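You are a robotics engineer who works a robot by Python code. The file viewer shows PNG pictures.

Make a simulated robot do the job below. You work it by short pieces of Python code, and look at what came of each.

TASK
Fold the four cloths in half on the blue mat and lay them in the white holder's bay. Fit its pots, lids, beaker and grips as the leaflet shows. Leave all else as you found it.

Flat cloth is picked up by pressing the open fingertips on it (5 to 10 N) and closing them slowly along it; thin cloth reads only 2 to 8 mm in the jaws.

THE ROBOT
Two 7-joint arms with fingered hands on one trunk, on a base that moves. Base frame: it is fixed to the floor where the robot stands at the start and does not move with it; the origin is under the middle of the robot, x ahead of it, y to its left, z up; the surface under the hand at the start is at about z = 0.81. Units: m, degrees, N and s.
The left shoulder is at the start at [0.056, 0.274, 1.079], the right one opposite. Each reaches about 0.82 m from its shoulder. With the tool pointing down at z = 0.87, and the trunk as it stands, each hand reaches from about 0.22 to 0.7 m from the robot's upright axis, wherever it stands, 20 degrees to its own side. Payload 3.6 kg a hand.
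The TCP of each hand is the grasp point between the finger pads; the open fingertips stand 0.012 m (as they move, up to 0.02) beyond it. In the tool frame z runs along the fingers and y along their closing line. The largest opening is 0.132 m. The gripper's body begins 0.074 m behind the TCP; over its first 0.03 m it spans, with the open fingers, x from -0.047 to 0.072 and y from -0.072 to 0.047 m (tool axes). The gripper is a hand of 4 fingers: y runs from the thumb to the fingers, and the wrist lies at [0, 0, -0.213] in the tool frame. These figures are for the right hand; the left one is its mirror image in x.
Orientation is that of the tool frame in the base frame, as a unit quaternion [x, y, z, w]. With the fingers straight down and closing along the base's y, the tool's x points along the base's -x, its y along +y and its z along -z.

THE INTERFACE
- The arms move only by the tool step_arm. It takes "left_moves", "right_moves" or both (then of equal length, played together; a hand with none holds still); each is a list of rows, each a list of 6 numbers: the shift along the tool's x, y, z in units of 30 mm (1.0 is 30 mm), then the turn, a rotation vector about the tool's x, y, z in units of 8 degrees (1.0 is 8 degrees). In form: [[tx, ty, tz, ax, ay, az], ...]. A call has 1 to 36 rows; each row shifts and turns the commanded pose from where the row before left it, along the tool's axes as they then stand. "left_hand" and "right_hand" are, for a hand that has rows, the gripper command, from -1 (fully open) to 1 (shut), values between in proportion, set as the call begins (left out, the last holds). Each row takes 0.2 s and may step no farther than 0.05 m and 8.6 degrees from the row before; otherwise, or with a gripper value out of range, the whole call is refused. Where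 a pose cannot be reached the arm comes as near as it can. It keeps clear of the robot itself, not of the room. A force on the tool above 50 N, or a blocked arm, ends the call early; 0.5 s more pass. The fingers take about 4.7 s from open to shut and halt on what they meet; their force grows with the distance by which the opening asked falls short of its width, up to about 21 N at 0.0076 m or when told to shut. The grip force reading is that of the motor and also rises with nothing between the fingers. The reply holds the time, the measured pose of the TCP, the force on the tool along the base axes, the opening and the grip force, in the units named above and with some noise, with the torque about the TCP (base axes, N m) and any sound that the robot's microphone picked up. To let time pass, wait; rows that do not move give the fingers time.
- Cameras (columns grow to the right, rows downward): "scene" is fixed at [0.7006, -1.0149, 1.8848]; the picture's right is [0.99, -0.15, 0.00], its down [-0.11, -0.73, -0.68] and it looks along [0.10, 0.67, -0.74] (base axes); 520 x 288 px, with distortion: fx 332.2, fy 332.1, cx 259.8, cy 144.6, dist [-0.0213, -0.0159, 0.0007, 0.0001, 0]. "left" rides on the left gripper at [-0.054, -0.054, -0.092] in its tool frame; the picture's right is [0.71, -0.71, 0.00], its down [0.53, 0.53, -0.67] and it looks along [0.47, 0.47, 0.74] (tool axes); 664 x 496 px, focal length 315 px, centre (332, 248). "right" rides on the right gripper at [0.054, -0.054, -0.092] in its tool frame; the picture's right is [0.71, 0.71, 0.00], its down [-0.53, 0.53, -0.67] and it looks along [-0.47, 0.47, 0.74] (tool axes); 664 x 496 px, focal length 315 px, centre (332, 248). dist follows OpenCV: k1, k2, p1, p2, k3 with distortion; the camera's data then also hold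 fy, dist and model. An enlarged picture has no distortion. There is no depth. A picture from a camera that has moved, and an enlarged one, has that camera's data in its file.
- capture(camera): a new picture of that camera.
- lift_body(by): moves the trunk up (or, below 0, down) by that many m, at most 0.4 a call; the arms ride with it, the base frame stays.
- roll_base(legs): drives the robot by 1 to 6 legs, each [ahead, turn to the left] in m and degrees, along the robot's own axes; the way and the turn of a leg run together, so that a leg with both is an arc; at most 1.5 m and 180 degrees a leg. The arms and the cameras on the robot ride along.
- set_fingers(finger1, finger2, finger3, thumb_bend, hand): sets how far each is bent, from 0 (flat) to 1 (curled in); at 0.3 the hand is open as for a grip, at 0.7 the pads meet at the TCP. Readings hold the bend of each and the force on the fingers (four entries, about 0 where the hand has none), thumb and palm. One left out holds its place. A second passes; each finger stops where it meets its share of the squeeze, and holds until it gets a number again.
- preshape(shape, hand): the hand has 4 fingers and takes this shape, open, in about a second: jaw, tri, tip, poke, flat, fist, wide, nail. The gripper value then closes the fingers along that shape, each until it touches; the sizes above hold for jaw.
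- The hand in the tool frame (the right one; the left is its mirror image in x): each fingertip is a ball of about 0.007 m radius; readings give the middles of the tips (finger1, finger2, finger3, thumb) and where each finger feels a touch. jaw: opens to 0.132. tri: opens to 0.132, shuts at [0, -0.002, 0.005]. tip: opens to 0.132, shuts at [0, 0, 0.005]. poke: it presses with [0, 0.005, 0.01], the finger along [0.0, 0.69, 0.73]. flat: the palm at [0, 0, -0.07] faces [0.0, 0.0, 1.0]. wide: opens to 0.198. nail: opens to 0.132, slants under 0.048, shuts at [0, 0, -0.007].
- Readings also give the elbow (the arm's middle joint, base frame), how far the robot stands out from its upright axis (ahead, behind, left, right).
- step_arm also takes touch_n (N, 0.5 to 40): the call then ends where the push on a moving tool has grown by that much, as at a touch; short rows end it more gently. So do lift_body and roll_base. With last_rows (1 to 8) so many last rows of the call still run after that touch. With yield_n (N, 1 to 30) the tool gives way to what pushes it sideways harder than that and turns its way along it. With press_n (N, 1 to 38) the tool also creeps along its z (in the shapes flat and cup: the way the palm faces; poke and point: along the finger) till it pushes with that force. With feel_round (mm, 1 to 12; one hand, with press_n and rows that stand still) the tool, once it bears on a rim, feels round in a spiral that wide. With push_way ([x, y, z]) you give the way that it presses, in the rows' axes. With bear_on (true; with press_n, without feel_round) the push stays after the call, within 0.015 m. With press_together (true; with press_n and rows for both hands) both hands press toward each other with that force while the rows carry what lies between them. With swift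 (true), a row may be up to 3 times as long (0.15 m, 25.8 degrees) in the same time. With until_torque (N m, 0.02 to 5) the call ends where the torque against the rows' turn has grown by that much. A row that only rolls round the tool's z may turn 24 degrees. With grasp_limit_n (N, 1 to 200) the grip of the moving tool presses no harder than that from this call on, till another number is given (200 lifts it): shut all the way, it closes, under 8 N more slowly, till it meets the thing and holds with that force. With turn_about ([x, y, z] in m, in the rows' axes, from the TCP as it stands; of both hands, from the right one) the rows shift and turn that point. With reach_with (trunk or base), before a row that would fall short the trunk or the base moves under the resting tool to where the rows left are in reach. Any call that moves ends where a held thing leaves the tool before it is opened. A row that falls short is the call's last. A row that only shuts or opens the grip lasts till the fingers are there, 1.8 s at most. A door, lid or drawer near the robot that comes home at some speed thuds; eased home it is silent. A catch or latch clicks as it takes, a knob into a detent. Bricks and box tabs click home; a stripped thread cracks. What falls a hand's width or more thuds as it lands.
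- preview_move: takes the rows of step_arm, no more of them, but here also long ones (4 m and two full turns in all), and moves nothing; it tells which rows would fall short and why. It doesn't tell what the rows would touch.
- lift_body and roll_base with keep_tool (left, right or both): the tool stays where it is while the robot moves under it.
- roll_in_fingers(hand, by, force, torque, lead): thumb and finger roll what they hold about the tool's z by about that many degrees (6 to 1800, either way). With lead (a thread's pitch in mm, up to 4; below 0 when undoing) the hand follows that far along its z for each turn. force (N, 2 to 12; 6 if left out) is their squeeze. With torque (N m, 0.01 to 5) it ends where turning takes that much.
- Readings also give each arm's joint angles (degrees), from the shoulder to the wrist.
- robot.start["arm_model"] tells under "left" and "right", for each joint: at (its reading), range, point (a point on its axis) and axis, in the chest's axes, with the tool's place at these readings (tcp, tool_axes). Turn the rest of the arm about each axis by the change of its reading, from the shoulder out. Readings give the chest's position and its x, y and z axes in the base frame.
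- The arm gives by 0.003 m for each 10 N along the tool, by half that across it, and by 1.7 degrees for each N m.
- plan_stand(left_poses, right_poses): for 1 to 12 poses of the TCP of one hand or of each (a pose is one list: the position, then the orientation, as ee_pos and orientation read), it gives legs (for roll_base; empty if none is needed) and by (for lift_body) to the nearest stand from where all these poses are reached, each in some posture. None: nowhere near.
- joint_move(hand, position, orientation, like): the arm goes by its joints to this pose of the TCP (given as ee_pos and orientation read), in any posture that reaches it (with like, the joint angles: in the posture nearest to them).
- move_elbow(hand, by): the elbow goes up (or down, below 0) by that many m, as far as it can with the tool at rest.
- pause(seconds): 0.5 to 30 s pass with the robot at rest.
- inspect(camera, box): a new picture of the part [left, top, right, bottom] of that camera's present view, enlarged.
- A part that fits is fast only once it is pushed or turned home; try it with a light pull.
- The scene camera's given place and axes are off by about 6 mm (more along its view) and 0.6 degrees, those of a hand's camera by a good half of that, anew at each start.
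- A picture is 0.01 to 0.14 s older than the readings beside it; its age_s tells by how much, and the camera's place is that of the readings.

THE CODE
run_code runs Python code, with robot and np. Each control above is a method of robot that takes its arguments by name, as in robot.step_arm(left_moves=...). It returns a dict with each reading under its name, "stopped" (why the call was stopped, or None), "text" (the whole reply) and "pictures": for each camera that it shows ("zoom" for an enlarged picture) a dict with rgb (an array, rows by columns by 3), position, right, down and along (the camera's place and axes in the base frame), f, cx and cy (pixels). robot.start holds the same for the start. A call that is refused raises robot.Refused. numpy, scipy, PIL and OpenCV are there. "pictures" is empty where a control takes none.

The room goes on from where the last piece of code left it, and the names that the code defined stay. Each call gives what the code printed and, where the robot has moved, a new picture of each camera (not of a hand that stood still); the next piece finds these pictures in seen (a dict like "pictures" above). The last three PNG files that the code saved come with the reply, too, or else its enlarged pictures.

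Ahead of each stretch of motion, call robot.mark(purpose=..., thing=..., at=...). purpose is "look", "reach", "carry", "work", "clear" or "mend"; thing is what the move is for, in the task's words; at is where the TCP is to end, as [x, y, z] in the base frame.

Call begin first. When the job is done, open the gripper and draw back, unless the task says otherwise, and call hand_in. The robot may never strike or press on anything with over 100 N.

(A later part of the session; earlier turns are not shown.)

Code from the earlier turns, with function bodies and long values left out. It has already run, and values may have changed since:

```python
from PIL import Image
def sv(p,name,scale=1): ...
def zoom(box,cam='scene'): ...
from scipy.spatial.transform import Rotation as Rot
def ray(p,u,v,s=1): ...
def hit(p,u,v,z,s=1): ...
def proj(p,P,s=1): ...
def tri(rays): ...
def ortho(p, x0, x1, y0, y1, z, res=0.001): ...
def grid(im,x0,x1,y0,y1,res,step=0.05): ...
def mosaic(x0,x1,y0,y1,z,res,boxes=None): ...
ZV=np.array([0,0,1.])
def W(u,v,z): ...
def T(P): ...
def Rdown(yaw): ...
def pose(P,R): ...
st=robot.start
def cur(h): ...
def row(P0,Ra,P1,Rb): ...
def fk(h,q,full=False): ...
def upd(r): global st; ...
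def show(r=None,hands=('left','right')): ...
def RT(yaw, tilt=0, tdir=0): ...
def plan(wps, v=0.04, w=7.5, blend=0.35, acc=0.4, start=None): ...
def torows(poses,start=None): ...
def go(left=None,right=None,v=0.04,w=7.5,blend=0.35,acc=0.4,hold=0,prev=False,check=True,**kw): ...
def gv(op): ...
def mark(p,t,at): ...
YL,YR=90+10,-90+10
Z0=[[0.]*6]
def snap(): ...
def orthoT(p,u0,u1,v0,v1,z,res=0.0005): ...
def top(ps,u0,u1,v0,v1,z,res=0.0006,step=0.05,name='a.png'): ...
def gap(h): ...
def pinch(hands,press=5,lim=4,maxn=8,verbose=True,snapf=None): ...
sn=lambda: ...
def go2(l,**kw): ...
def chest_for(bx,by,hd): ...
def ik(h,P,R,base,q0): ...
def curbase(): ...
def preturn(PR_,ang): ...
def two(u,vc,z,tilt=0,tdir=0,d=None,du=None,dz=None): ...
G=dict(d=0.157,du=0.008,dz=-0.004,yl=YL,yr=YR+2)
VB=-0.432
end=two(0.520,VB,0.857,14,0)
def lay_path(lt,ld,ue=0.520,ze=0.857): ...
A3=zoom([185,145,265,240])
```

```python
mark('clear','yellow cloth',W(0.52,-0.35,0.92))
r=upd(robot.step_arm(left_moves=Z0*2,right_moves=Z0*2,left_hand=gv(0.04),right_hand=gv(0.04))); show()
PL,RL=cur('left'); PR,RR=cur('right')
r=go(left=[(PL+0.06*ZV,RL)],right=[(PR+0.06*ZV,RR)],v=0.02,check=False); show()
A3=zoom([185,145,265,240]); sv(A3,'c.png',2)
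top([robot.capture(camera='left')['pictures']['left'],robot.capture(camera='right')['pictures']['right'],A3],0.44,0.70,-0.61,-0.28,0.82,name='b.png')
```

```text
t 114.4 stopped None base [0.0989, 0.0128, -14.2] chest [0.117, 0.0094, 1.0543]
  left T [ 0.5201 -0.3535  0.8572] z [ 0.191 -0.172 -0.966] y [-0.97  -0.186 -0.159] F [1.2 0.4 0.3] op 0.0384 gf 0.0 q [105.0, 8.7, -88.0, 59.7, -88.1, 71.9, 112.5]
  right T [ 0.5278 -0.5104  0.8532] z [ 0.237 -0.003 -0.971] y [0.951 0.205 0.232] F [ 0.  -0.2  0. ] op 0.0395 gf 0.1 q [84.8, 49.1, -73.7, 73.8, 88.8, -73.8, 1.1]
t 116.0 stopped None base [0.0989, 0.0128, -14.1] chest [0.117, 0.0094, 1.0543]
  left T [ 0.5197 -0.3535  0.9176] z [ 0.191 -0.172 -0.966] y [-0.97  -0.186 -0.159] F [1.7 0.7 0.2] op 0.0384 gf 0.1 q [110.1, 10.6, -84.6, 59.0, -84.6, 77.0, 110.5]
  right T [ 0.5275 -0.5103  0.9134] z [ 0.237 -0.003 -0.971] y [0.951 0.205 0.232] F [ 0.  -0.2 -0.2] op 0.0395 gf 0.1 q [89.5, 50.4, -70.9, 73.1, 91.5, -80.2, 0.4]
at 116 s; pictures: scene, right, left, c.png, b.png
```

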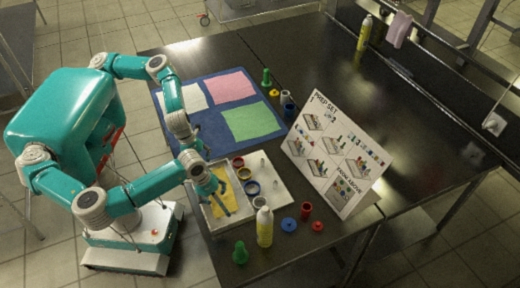

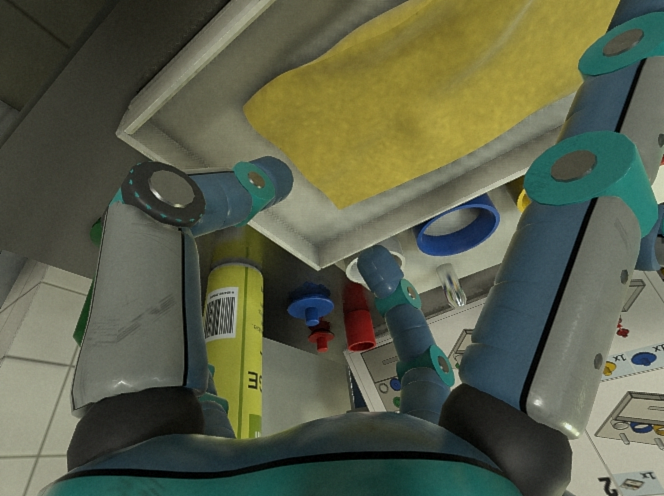

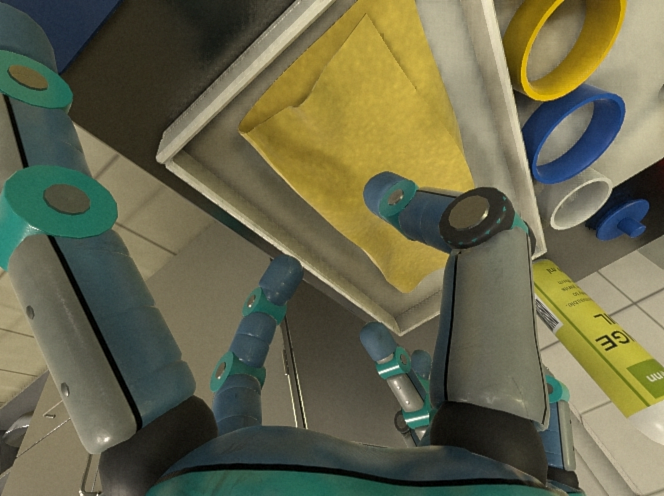

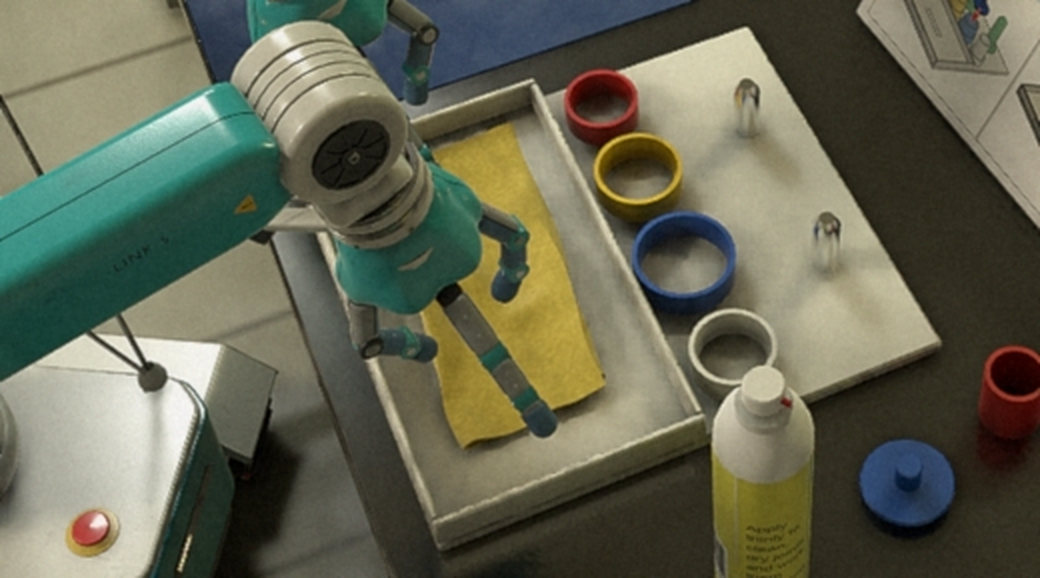

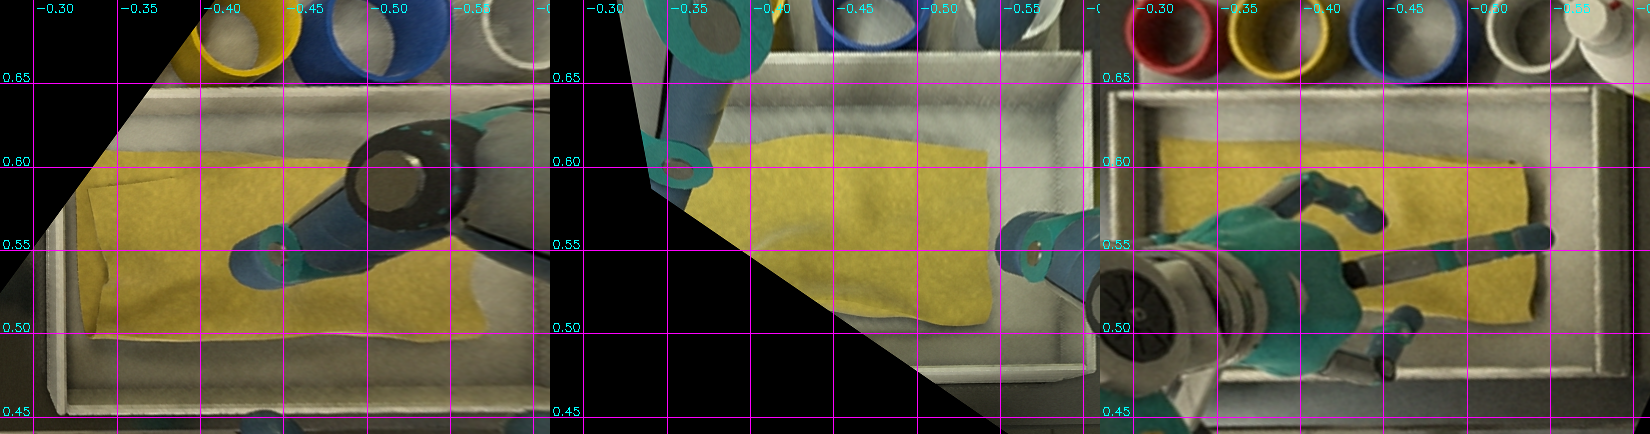

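```python
mark('work','yellow cloth',W(0.582,-0.347,0.833))
Rs=RT(YL,20,-25)
r=go(left=[(W(0.555,-0.352,0.872),Rs),(W(0.562,-0.352,0.842),Rs)],right=[(W(0.53,-0.515,0.94),cur('right')[1]),(W(0.53,-0.52,0.96),cur('right')[1])],v=0.015,left_hand=gv(0.004),check=True,hold=1); show()
r=go(left=[(W(0.562,-0.352,0.826),Rs)],v=0.003,acc=1,check=False,touch_n=1.5); show(hands=['left'])
print(r['left_fingertips'])
```

```text
t 118.1 stopped None base [0.0989, 0.0128, -14.1] chest [0.1167, 0.0094, 1.0552]
  left T [ 0.5626 -0.3516  0.8416] z [ 0.311 -0.145 -0.939] y [-0.939 -0.197 -0.281] F [1.8 0.5 0.7] op 0.0032 gf 0.0 q [104.1, 6.8, -92.1, 54.5, -92.5, 70.8, 110.7]
  right T [ 0.5297 -0.5202  0.9591] z [ 0.237 -0.003 -0.971] y [0.951 0.205 0.232] F [ 0.1 -0.3  0. ] op 0.0395 gf 0.1 q [94.1, 50.5, -70.6, 68.5, 94.4, -84.2, -2.9]
STOPPED stopped in row 4 (left hand): the force on the tool changed by as much as was asked; the commanded pose now lies on the row's line, as far along as the tool got
t 119.5 stopped stopped in row 4 (left hand): the force on the tool changed by as much as was asked; the commanded pose now lies on the row's line, as far along as the tool got base [0.0989, 0.0128, -14.1] chest [0.1165, 0.0095, 1.0553]
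  left T [ 0.5613 -0.3519  0.837 ] z [ 0.311 -0.145 -0.939] y [-0.939 -0.197 -0.281] F [1.9 0.3 1.6] op 0.0034 gf 0.1 q [103.7, 6.5, -92.4, 54.3, -92.8, 70.5, 110.9]
[[-0.0946, 0.0001, -0.0081], [-0.0004, 0.0079, 0.0055], [0.0944, -0.0001, -0.008], [0.0003, -0.0094, 0.0065]]
at 119 s; pictures: scene, right, left
```

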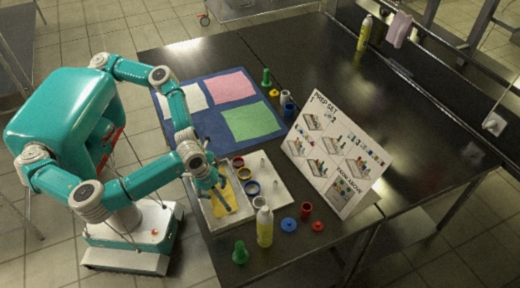

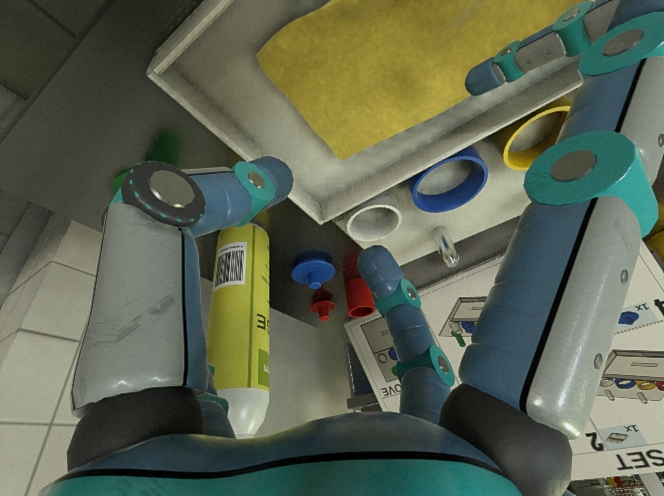

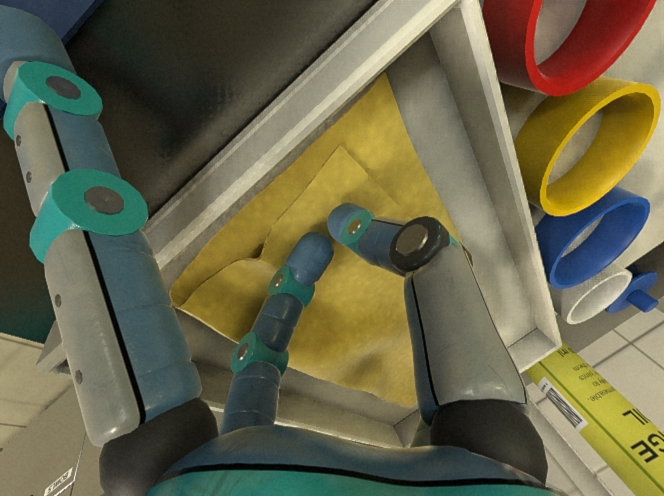

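```python
PL,RL=cur('left')
r=go(left=[(PL+W(0.003,0.001,-0.001),Rs),(PL+W(0.019,0.005,-0.001),Rs)],v=0.003,acc=1,check=False); show(hands=['left'])
top([robot.capture(camera='left')['pictures']['left']],0.46,0.66,-0.50,-0.28,0.823,res=0.0003,step=0.02,name='b.png')
```

```text
t 121.2 stopped None base [0.0989, 0.0128, -14.1] chest [0.1164, 0.0094, 1.0553]
  left T [ 0.5807 -0.3468  0.8377] z [ 0.31  -0.149 -0.939] y [-0.94  -0.198 -0.278] F [ 1.4 -0.4  3.6] op 0.0036 gf 0.1 q [103.0, 7.7, -92.3, 52.9, -92.6, 69.9, 108.1]
at 121 s; pictures: scene, left, b.png
```

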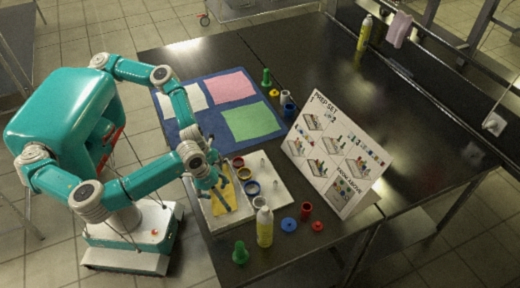

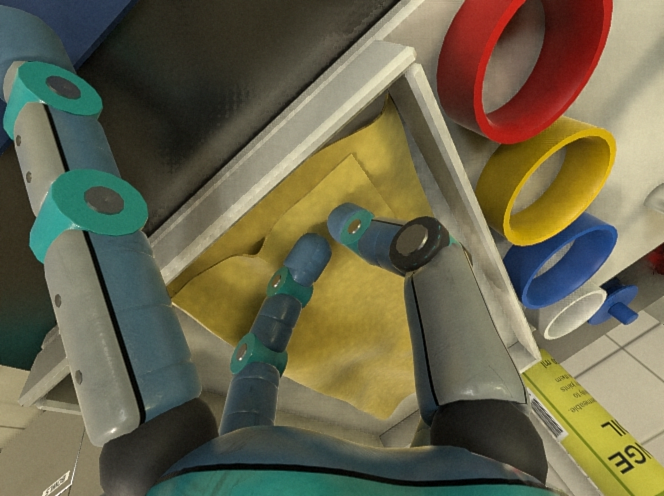

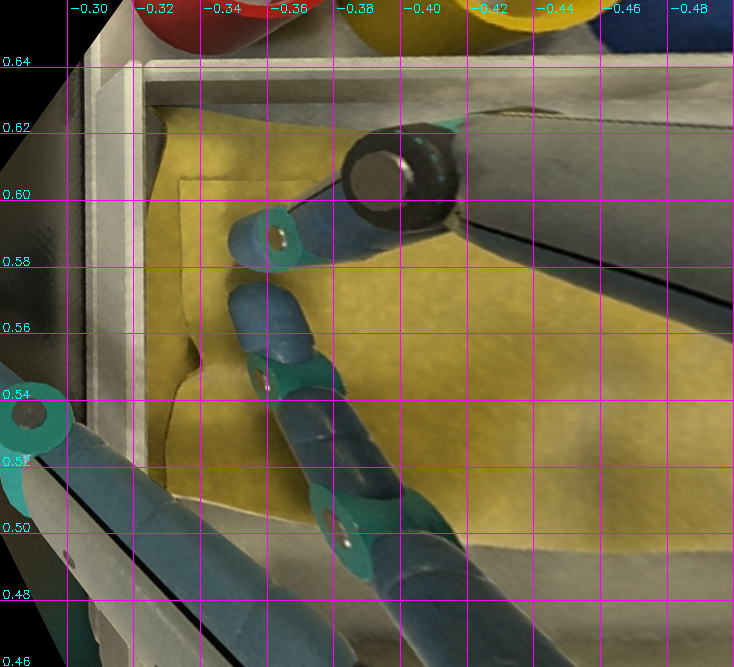

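```python
PL,RL=cur('left')
mark('clear','yellow cloth',PL+W(-0.01,0,0.09))
r=go(left=[(PL+W(-0.012,-0.003,0),Rs)],v=0.004,acc=1,check=False)
r=go(left=[(PL+W(-0.012,-0.003,0.03),Rs),(W(0.575,-0.33,0.94),RT(YL,16,-20))],v=0.025,check=False,left_hand=gv(0.06),grasp_limit_n=4); show()
Y1=robot.capture(camera='left')['pictures']['left']
mark('reach','green cloth',W(0.745,-0.025,0.85))
r=upd(robot.roll_base(legs=[[0,19]])); show()
A3=zoom([185,145,265,240]); sv(A3,'c.png',2)
top([Y1,A3],0.44,0.70,-0.61,-0.28,0.823,name='b.png')
```

```text
t 124.2 stopped None base [0.0989, 0.0128, -14.1] chest [0.1167, 0.0094, 1.0552]
  left T [ 0.5743 -0.3308  0.9388] z [ 0.259 -0.093 -0.961] y [-0.952 -0.19  -0.239] F [ 1.9  0.1 -0.2] op 0.0598 gf 0.0 q [111.3, 12.1, -86.3, 52.7, -84.5, 82.0, 102.8]
  right T [ 0.5297 -0.5203  0.9589] z [ 0.235 -0.003 -0.972] y [0.952 0.205 0.229] F [-0.  -0.1  0. ] op 0.0395 gf 0.2 q [94.1, 50.5, -70.6, 68.5, 94.4, -84.2, -2.9]
t 126.1 stopped None base [0.1047, 0.0005, 5.1] chest [0.122, -0.0026, 1.0555]
  left T [ 0.6519 -0.1764  0.939 ] z [ 0.277 -0.003 -0.961] y [-0.838 -0.49  -0.24 ] F [1.6 0.4 0.4] op 0.0598 gf 0.1 q [111.3, 12.3, -86.3, 53.2, -84.6, 82.0, 103.1]
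  right T [ 0.6713 -0.3704  0.9596] z [ 0.225  0.076 -0.971] y [0.832 0.503 0.232] F [ 0.1 -0.1 -0.2] op 0.0395 gf 0.1 q [94.0, 50.5, -70.5, 68.7, 94.4, -84.2, -2.7]
at 126 s; pictures: scene, right, left, c.png, b.png
```

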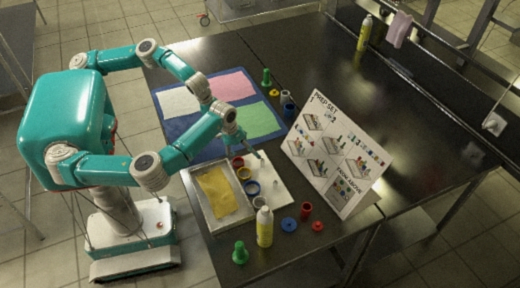

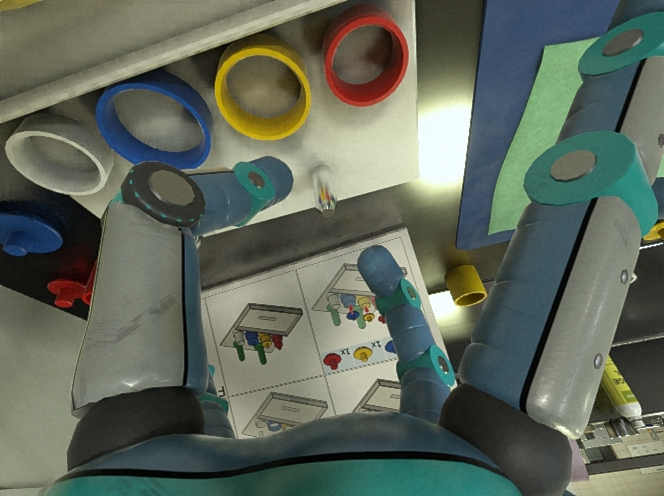

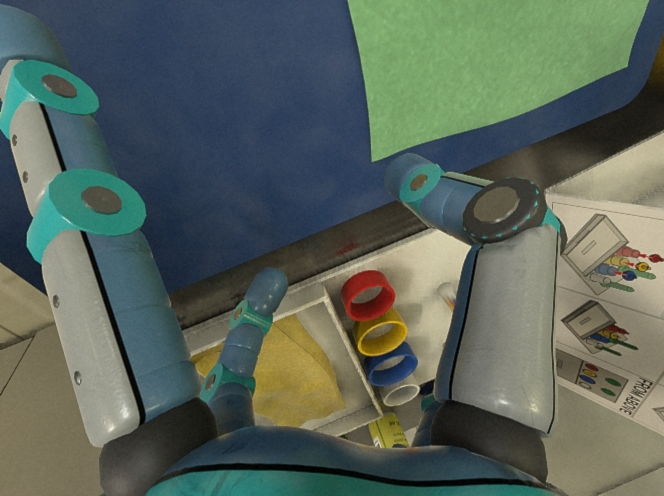

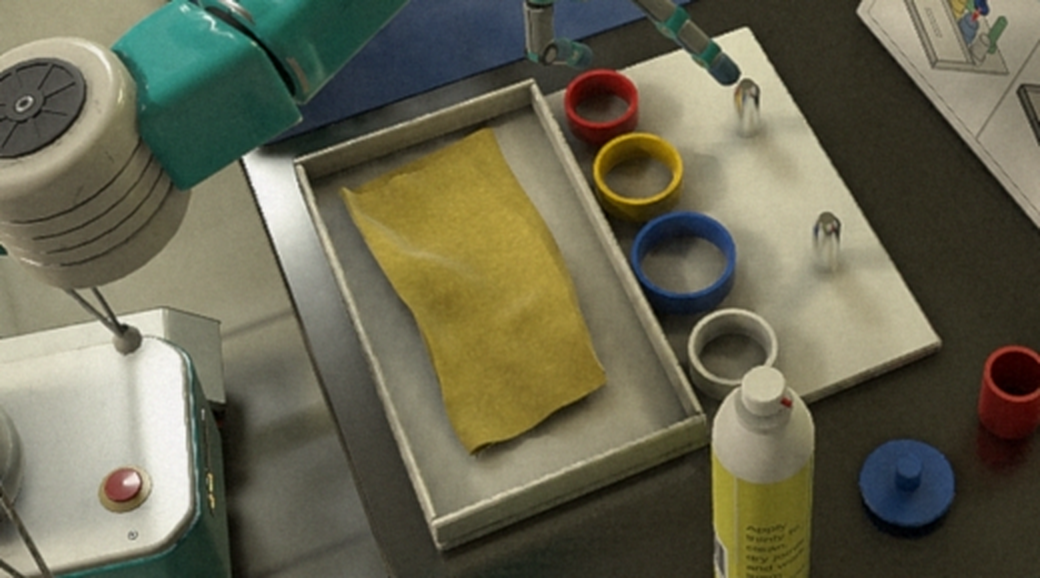

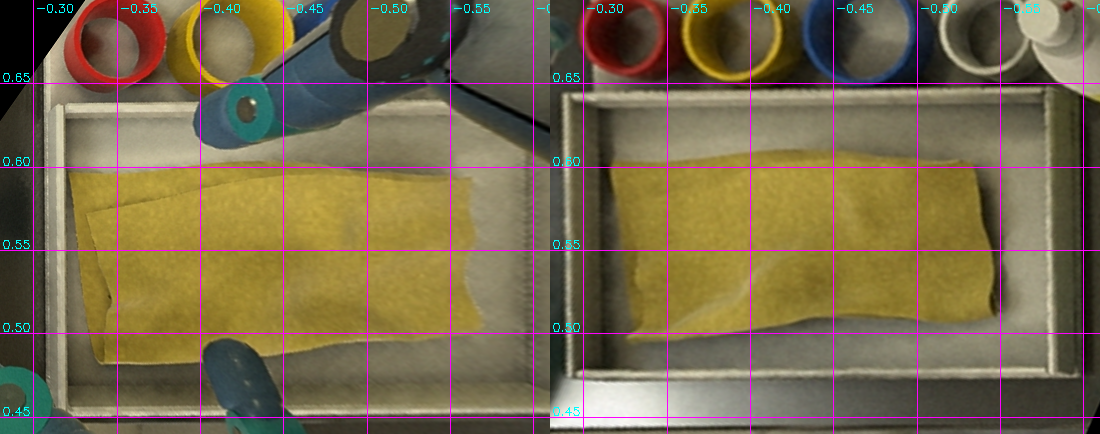

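```python
H3=zoom([0,0,430,230],'right'); H3full=seen['right']; H3b=zoom([390,210,520,330],'right')
print('green NR',T(hit(seen['left'],372,163,0.815)),T(hit(seen['right'],545,45,0.815)))
G=dict(d=0.160,du=0.0,dz=-0.003,yl=YL+2,yr=YR+2)
# near fingertip is about 0.033 nearer than the TCP and 0.017 lower at this lean
hov=two(0.772,-0.105,0.852,22,0)
mark('reach','green cloth',hov[0][0])
l=[two(0.735,-0.135,0.92,20,0,d=0.18),hov]
go2(l,v=0.035,prev=True)
print(st['left_fingertips'])
```

```text
green NR [ 0.7084 -0.2213  0.815 ] [ 0.7068 -0.2106  0.815 ]
9 rows: every row is in reach
[[-0.0945, -0.0006, -0.0074], [0.0002, 0.037, 0.005], [0.0944, -0.0001, -0.008], [-0.0009, -0.0356, 0.0047]]
at 126 s; pictures: scene, 256_zoom.png, 257_zoom.png
```

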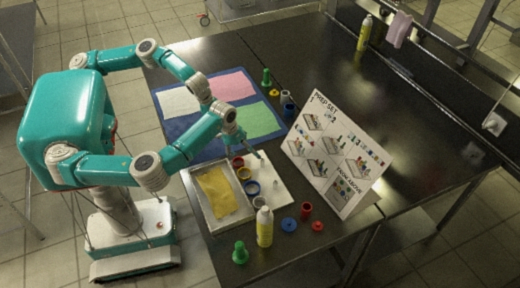

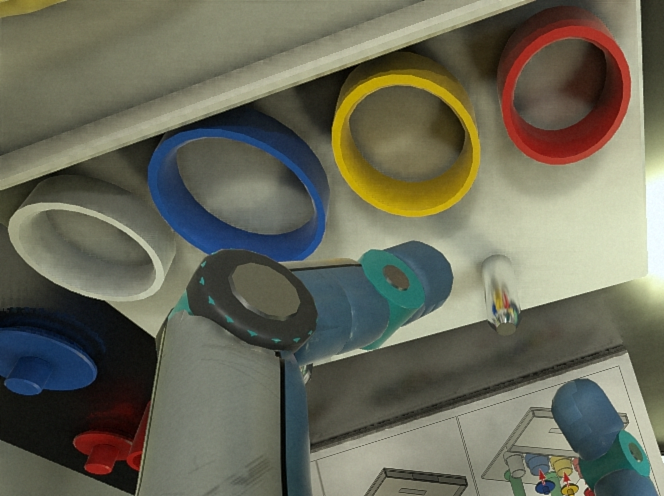

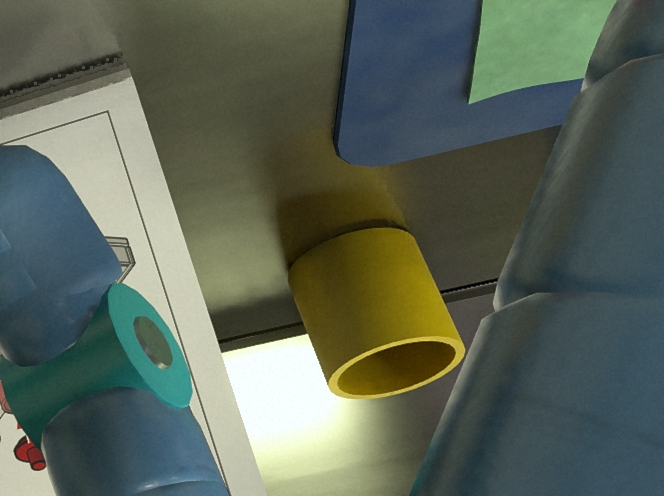

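```python
hov=two(0.768,-0.105,0.846,22,0)
r=go2([two(0.735,-0.135,0.92,20,0,d=0.18),hov],v=0.035,check=False,right_hand=gv(0.06)); show()
r=upd(robot.step_arm(left_moves=Z0*4,right_moves=Z0*4,press_n=3.5)); show()
A3=zoom([190,90,290,160]); sv(A3,'c.png',2)
```

```text
t 128.9 stopped None base [0.1047, 0.0004, 5.1] chest [0.1227, -0.0021, 1.0564]
  left T [ 0.7686 -0.0242  0.8458] z [ 0.375 -0.003 -0.927] y [-0.907 -0.208 -0.366] F [1.8 0.8 0.2] op 0.0598 gf 0.1 q [97.2, 30.4, -92.4, 61.9, -95.6, 66.5, 77.3]
  right T [ 0.7686 -0.1847  0.8433] z [ 0.371 -0.003 -0.929] y [0.908 0.21  0.362] F [ 0.  -0.2  0.1] op 0.0592 gf 0.0 q [94.3, 8.6, -75.9, 28.0, 80.6, -67.2, 17.5]
t 130.1 stopped None base [0.1047, 0.0004, 5.1] chest [0.1227, -0.0023, 1.0564]
  left T [ 0.771  -0.0242  0.8397] z [ 0.373 -0.002 -0.928] y [-0.908 -0.206 -0.365] F [1.8 0.8 0.5] op 0.0598 gf 0.0 q [96.6, 29.8, -92.5, 60.7, -95.8, 66.0, 76.7]
  right T [ 0.7703 -0.1852  0.8376] z [ 0.371 -0.003 -0.929] y [0.908 0.21  0.362] F [0.  0.  0.2] op 0.0592 gf 0.1 q [94.0, 7.3, -75.6, 25.4, 80.6, -66.6, 16.2]
at 130 s; pictures: scene, right, left, c.png
```

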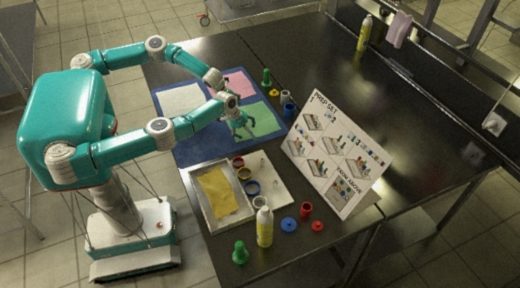

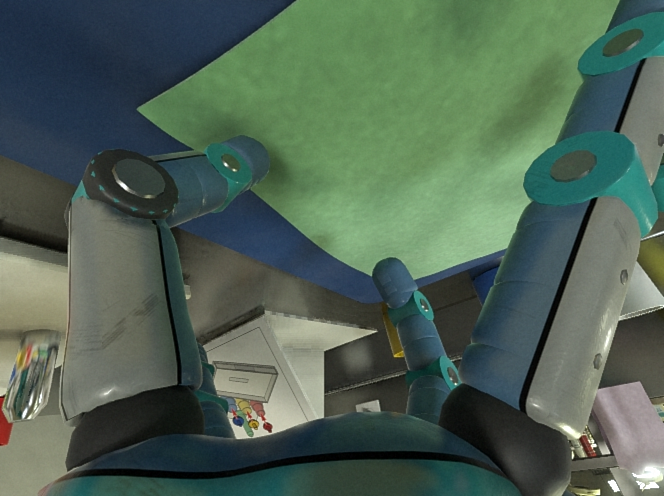

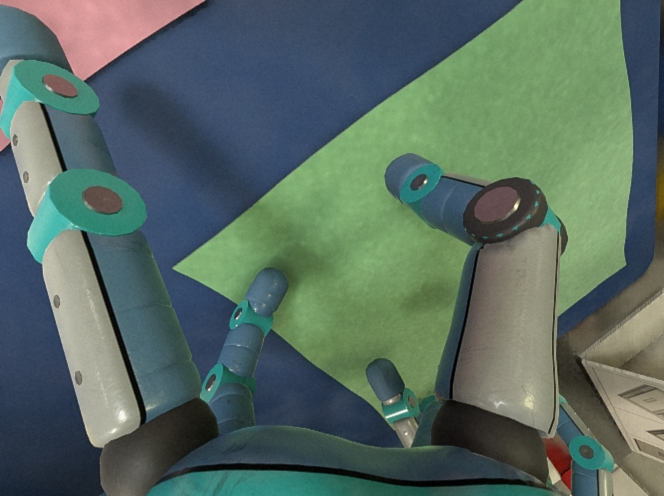

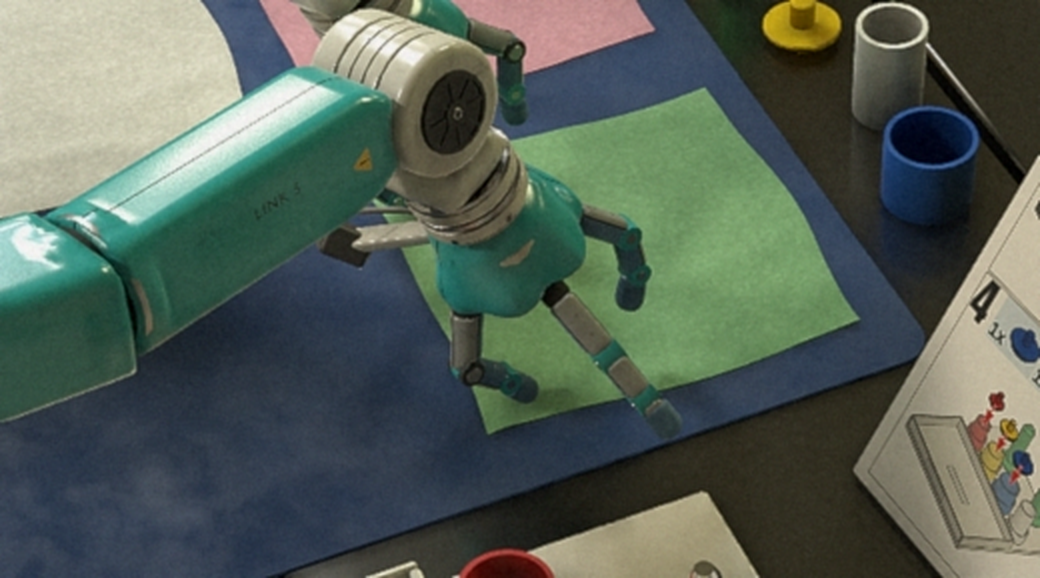

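```python
def drag(du,dv=0,press=3.5,v=0.012,pre=3):
    wps={h:[(cur(h)[0]+W(du,dv,0),cur(h)[1])] for h in ('left','right')}
    rows=torows(plan(wps,v,7.5,0,0.3))
    for k in rows: rows[k]=Z0*pre+rows[k]
    return upd(robot.step_arm(press_n=press,**rows))
mark('work','green cloth',W(0.59,-0.02,0.84))
r=drag(-0.18,0.004); show()
A3=zoom([175,100,275,170]); sv(A3,'c.png',2)
top([robot.capture(camera='left')['pictures']['left'],robot.capture(camera='right')['pictures']['right'],A3],0.48,0.80,-0.26,0.04,0.816,name='b.png')
```

```text
t 134.8 stopped None base [0.1047, 0.0004, 5.1] chest [0.1224, -0.0019, 1.0565]
  left T [ 0.6053 -0.0223  0.833 ] z [ 0.385 -0.004 -0.923] y [-0.901 -0.218 -0.375] F [15.6  1.3 20.6] op 0.0554 gf 0.0 q [99.5, 40.0, -94.2, 106.6, -107.9, 72.8, 115.1]
  right T [ 0.6026 -0.1808  0.8337] z [ 0.386  0.    -0.923] y [0.902 0.21  0.377] F [13.5  0.6 21.2] op 0.0596 gf 0.0 q [87.5, 35.9, -78.4, 98.7, 66.3, -76.2, 61.8]
at 135 s; pictures: scene, right, left, c.png, b.png
```

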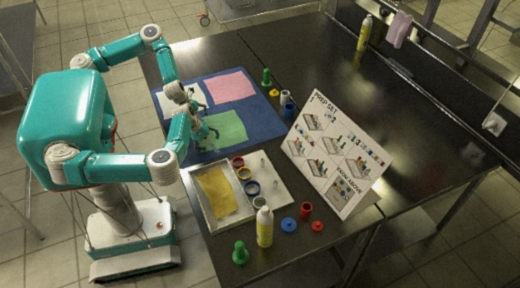

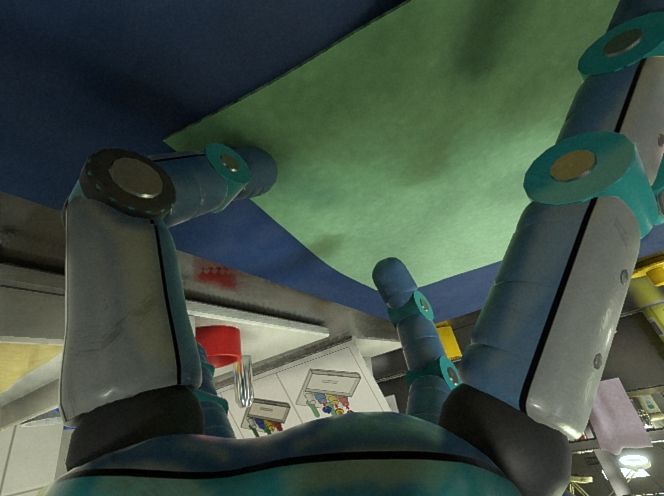

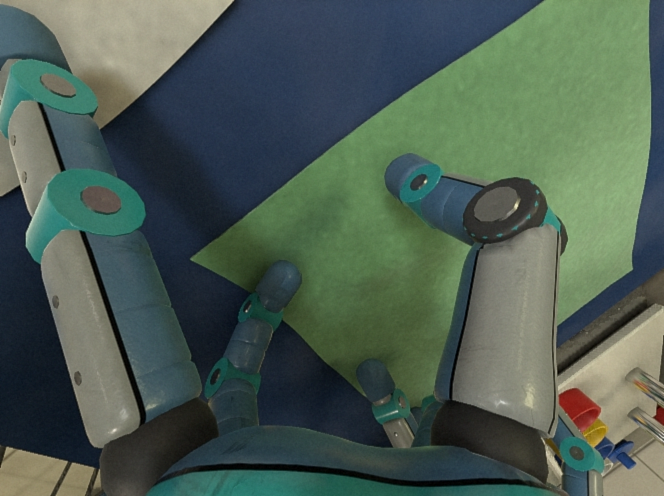

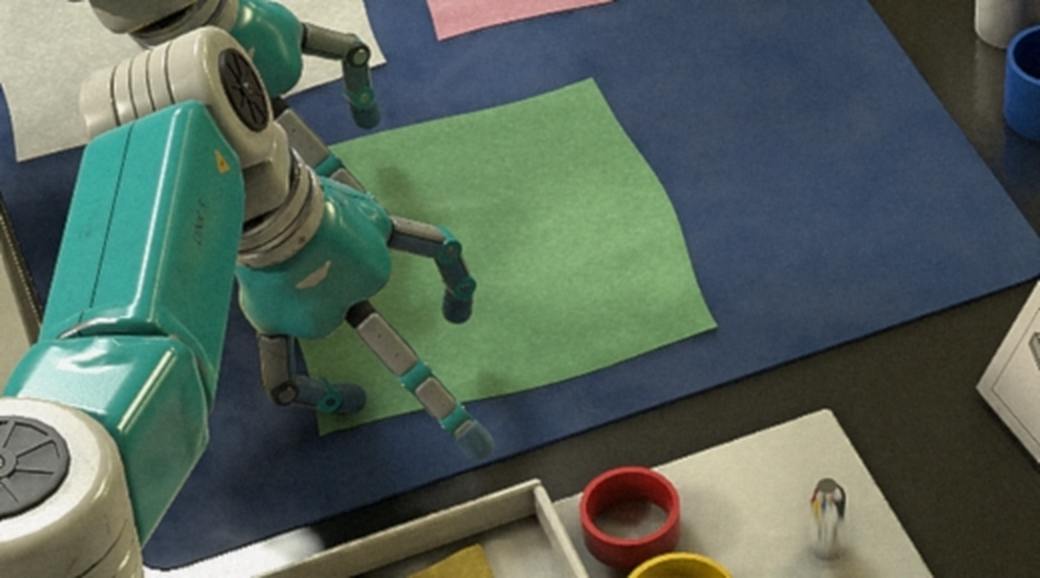

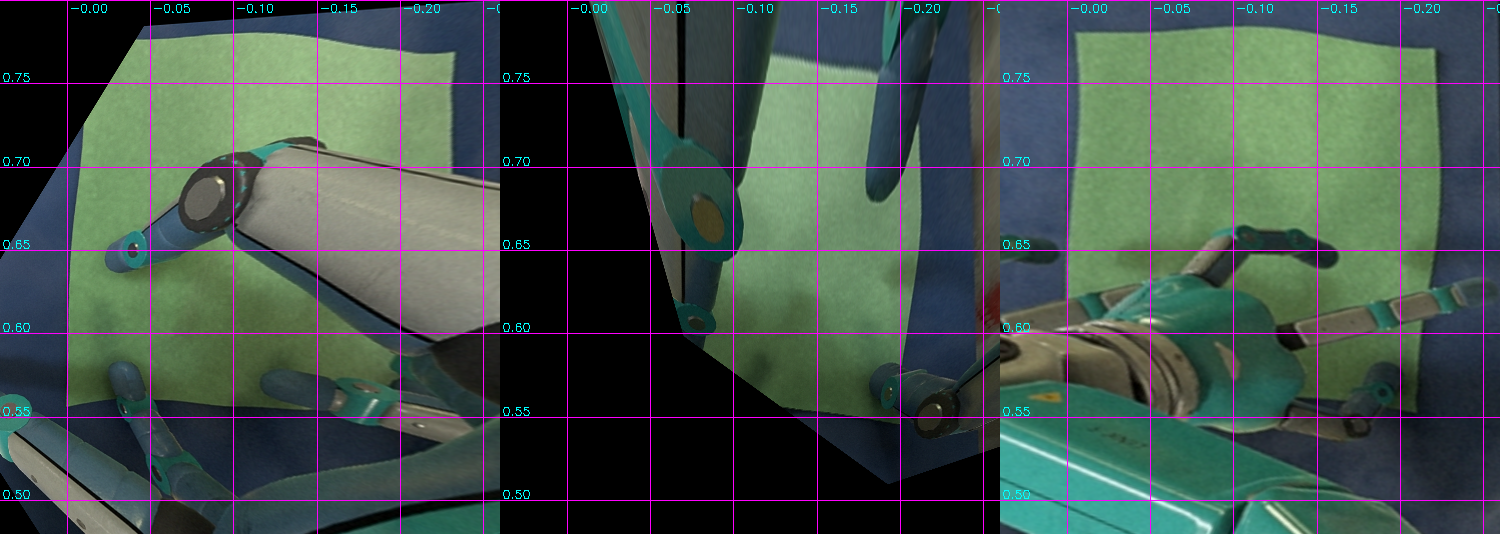

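```python
def cur(h):
    P=np.array(st[h+'_ee_pos']); R=Rot.from_quat(st[h+'_orientation'])
    F=np.array(st[h+'_force']); Tq=np.array(st[h+'_wrist_torque'])
    if np.linalg.norm(F)>4 and not st['stopped']:
        z=R.apply([0,0,1]); Fa=(F@z)*z
        P=P-Fa*0.0003-(F-Fa)*0.00015
        R=Rot.from_rotvec(-np.radians(1.7)*Tq)*R
    return P,R
G=dict(d=0.158,du=-0.007,dz=-0.003,yl=YL+3,yr=YR+3)
hov=two(0.667,-0.110,0.838)
mark('reach','green cloth',hov[0][0])
r=go2([two(0.612,-0.105,0.858,18),two(0.655,-0.108,0.858,4),hov],v=0.02,w=6,check=False); show()
Lp=robot.capture(camera='left')['pictures']['left'];Rp=robot.capture(camera='right')['pictures']['right']
top([Lp,Rp,zoom([175,100,275,170])],0.50,0.82,-0.26,0.04,0.815,name='b.png')
```

```text
t 137.4 stopped None base [0.1047, 0.0004, 5.1] chest [0.1228, -0.0023, 1.0564]
  left T [ 0.6615 -0.0306  0.8304] z [-0.027  0.005 -1.   ] y [-0.976 -0.217  0.025] F [-0.3  0.6  0.1] op 0.0594 gf 0.1 q [94.7, 31.8, -86.9, 68.4, -79.5, 80.2, 77.1]
  right T [ 0.655  -0.1891  0.8267] z [-0.023 -0.005 -1.   ] y [ 0.974  0.224 -0.023] F [-0.2  0.4  0.4] op 0.0605 gf 0.0 q [90.9, 18.7, -74.5, 50.9, 89.4, -88.1, 26.5]
at 137 s; pictures: scene, right, left, b.png
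```

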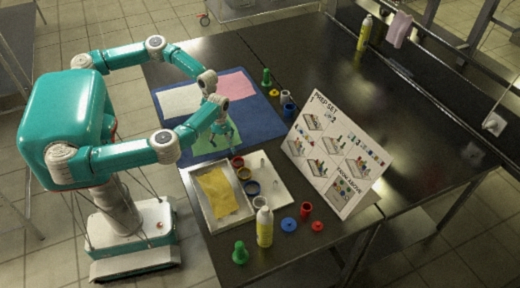

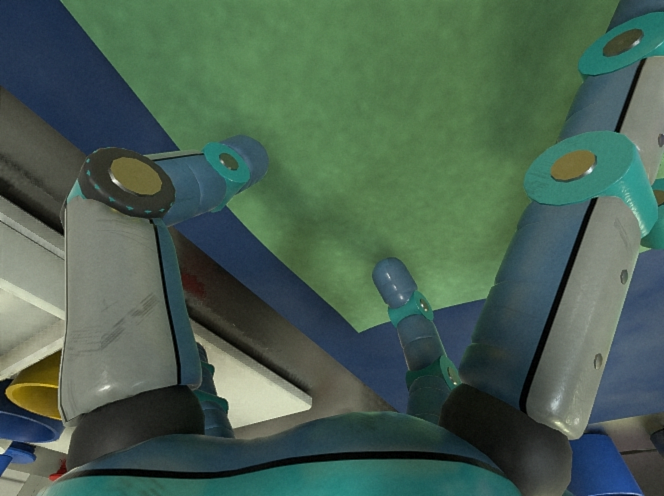

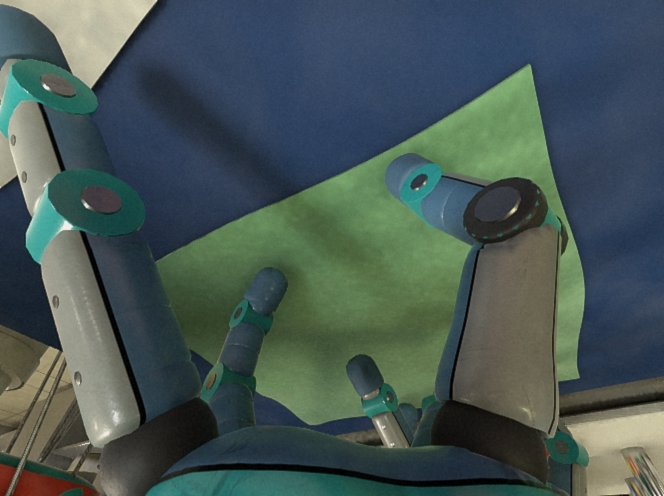

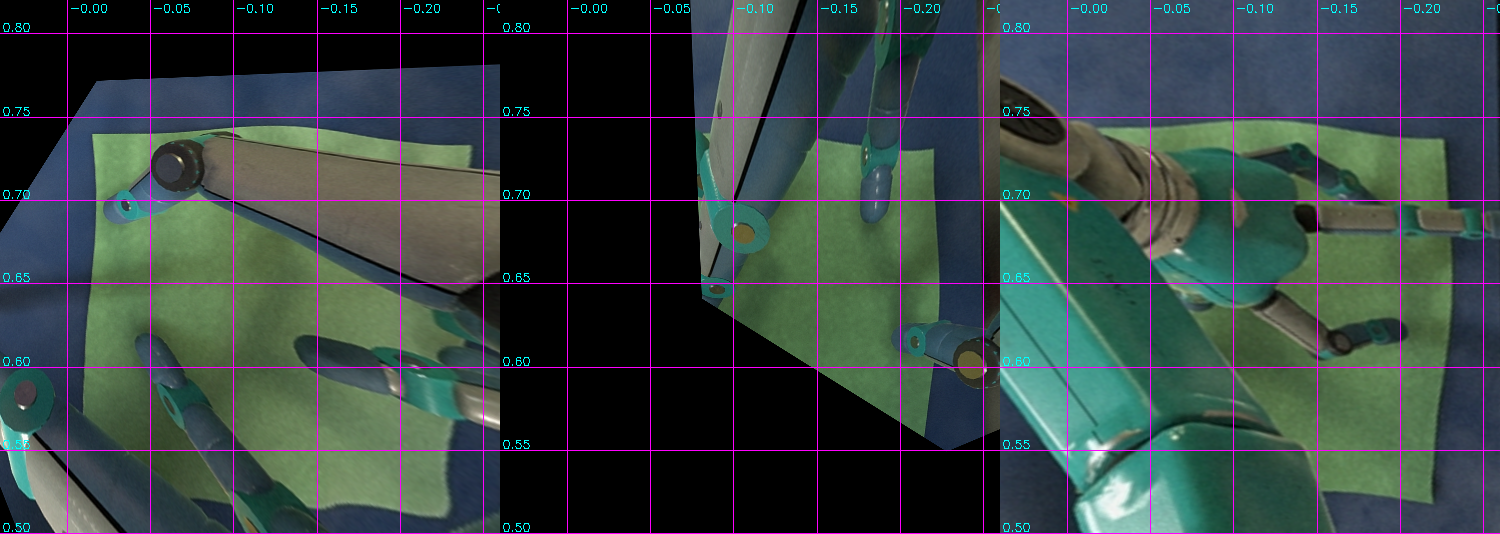

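```python
print([T(hit(Lp,*a,0.815)) for a in ((531,64),(578,379),(311,425))],T(hit(Rp,359,332,0.815)))
G=dict(d=0.154,du=-0.008,dz=-0.003,yl=YL+3,yr=YR+3)
r=go2([two(0.645,-0.114,0.836),two(0.630,-0.117,0.831)],v=0.015,check=False); show()
r=upd(robot.step_arm(left_moves=Z0*4,right_moves=Z0*4,press_n=5)); show()
ims=[]
def sn2():
    ims.append(np.hstack([robot.capture(camera=h)['pictures'][h]['rgb'][40:400,130:600] for h in ('left','right')]))
sn2(); pinch(['left','right'],lim=4,maxn=2,snapf=sn2)
Image.fromarray(np.vstack(ims).astype(np.uint8)).save('a.png')
```

```text
[array([ 0.7402, -0.0155,  0.815 ]), array([ 0.7321, -0.2444,  0.815 ]), array([ 0.5109, -0.2285,  0.815 ])] [ 0.7308 -0.2193  0.815 ]
t 138.6 stopped None base [0.1047, 0.0004, 5.1] chest [0.1227, -0.0022, 1.0564]
  left T [ 0.6304 -0.0402  0.8307] z [-0.007 -0.004 -1.   ] y [-0.974 -0.225  0.008] F [ 0.4  0.4 -0.2] op 0.0594 gf 0.0 q [95.4, 33.7, -87.2, 78.1, -81.1, 78.0, 85.7]
  right T [ 0.6226 -0.1941  0.828 ] z [ 0.002  0.004 -1.   ] y [0.975 0.222 0.002] F [ 0.2 -0.1  0.3] op 0.0605 gf 0.1 q [88.4, 26.6, -73.9, 68.6, 88.1, -87.1, 36.0]
t 139.6 stopped None base [0.1047, 0.0004, 5.1] chest [0.1217, -0.0025, 1.0568]
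  left T [ 0.6298 -0.0399  0.8268] z [-0.006 -0.006 -1.   ] y [-0.975 -0.224  0.007] F [0.2 0.1 4.4] op 0.0601 gf 0.0 q [94.9, 33.6, -87.3, 78.1, -81.4, 77.6, 85.7]
  right T [ 0.622  -0.1935  0.8226] z [ 0.002  0.004 -1.   ] y [0.975 0.222 0.002] F [0.6 0.2 6.9] op 0.0609 gf 0.0 q [87.9, 26.3, -74.1, 68.4, 87.6, -86.6, 36.0]
141.9 stopped in row 2 (right hand): the held thing [('left', 0.0412, 4.3, 0.6, 0.8254, [0.0265, 0.0037], [-0.0147, 0.0027]), ('right', 0.0523, 0.1, 4.7, 0.8237, [0.0232, 0.0052], [-0.0291, 0.006])]
142.9  [('left', 0.032, 3.8, 5.0, 0.825, [0.0216, 0.0032], [-0.0104, 0.0029]), ('right', 0.0372, 0.0, 4.1, 0.8222, [0.0107, 0.002], [-0.0265, 0.0038])]
at 143 s; pictures: scene, right, left, a.png
```

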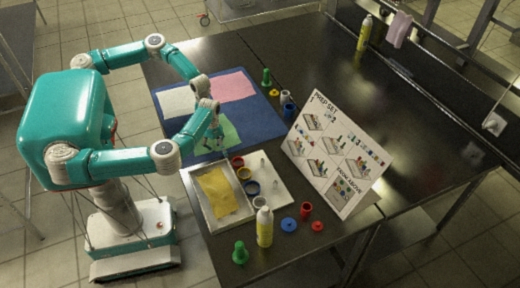

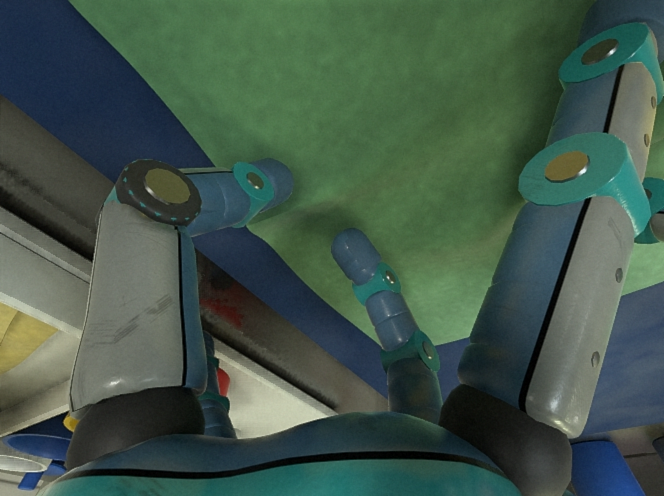

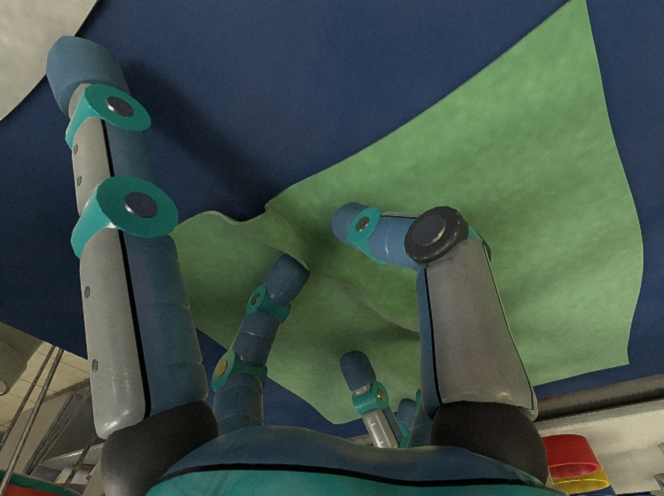

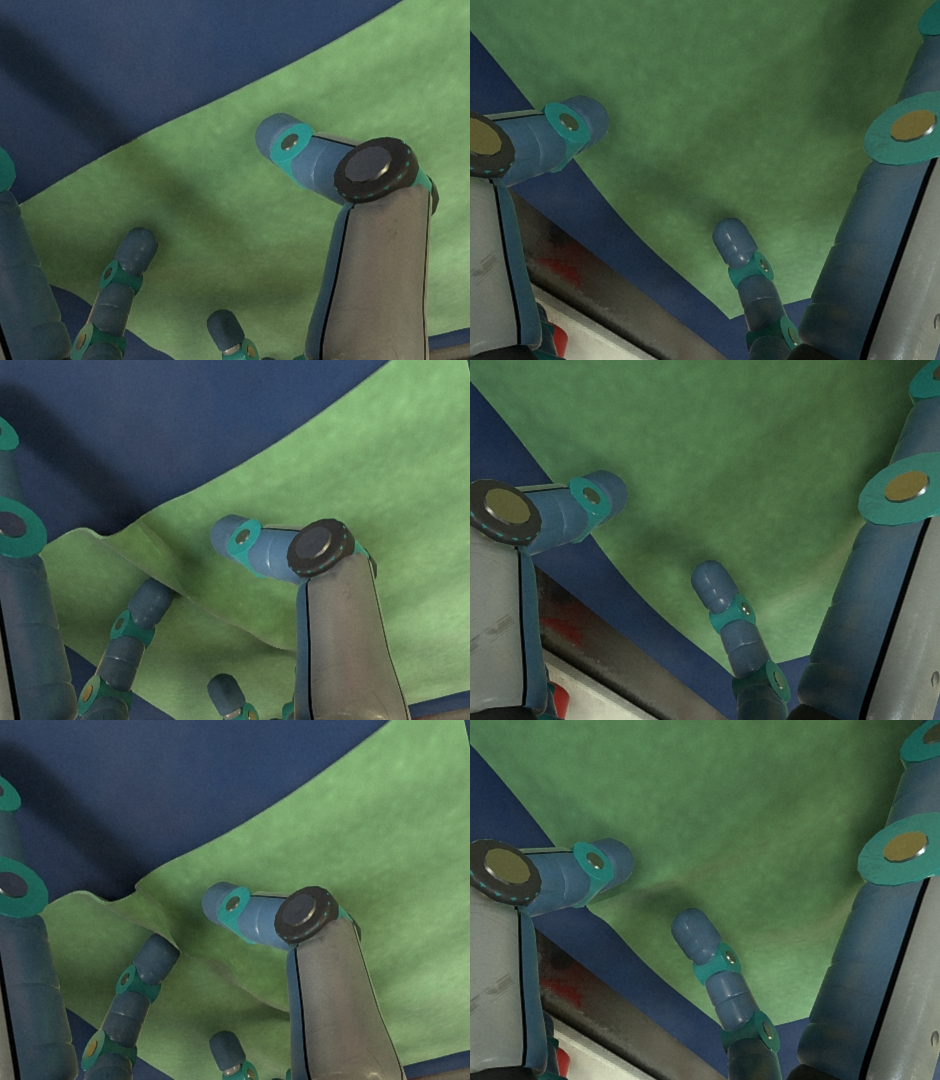

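```python
Lp=seen['left'];Rp=seen['right']
top([Lp,Rp,zoom([175,100,275,170])],0.50,0.78,-0.26,0.04,0.815,name='b.png')
sv(zoom([200,128,250,160]),'a.png',2)
```

```text
at 143 s; pictures: b.png, a.png
```

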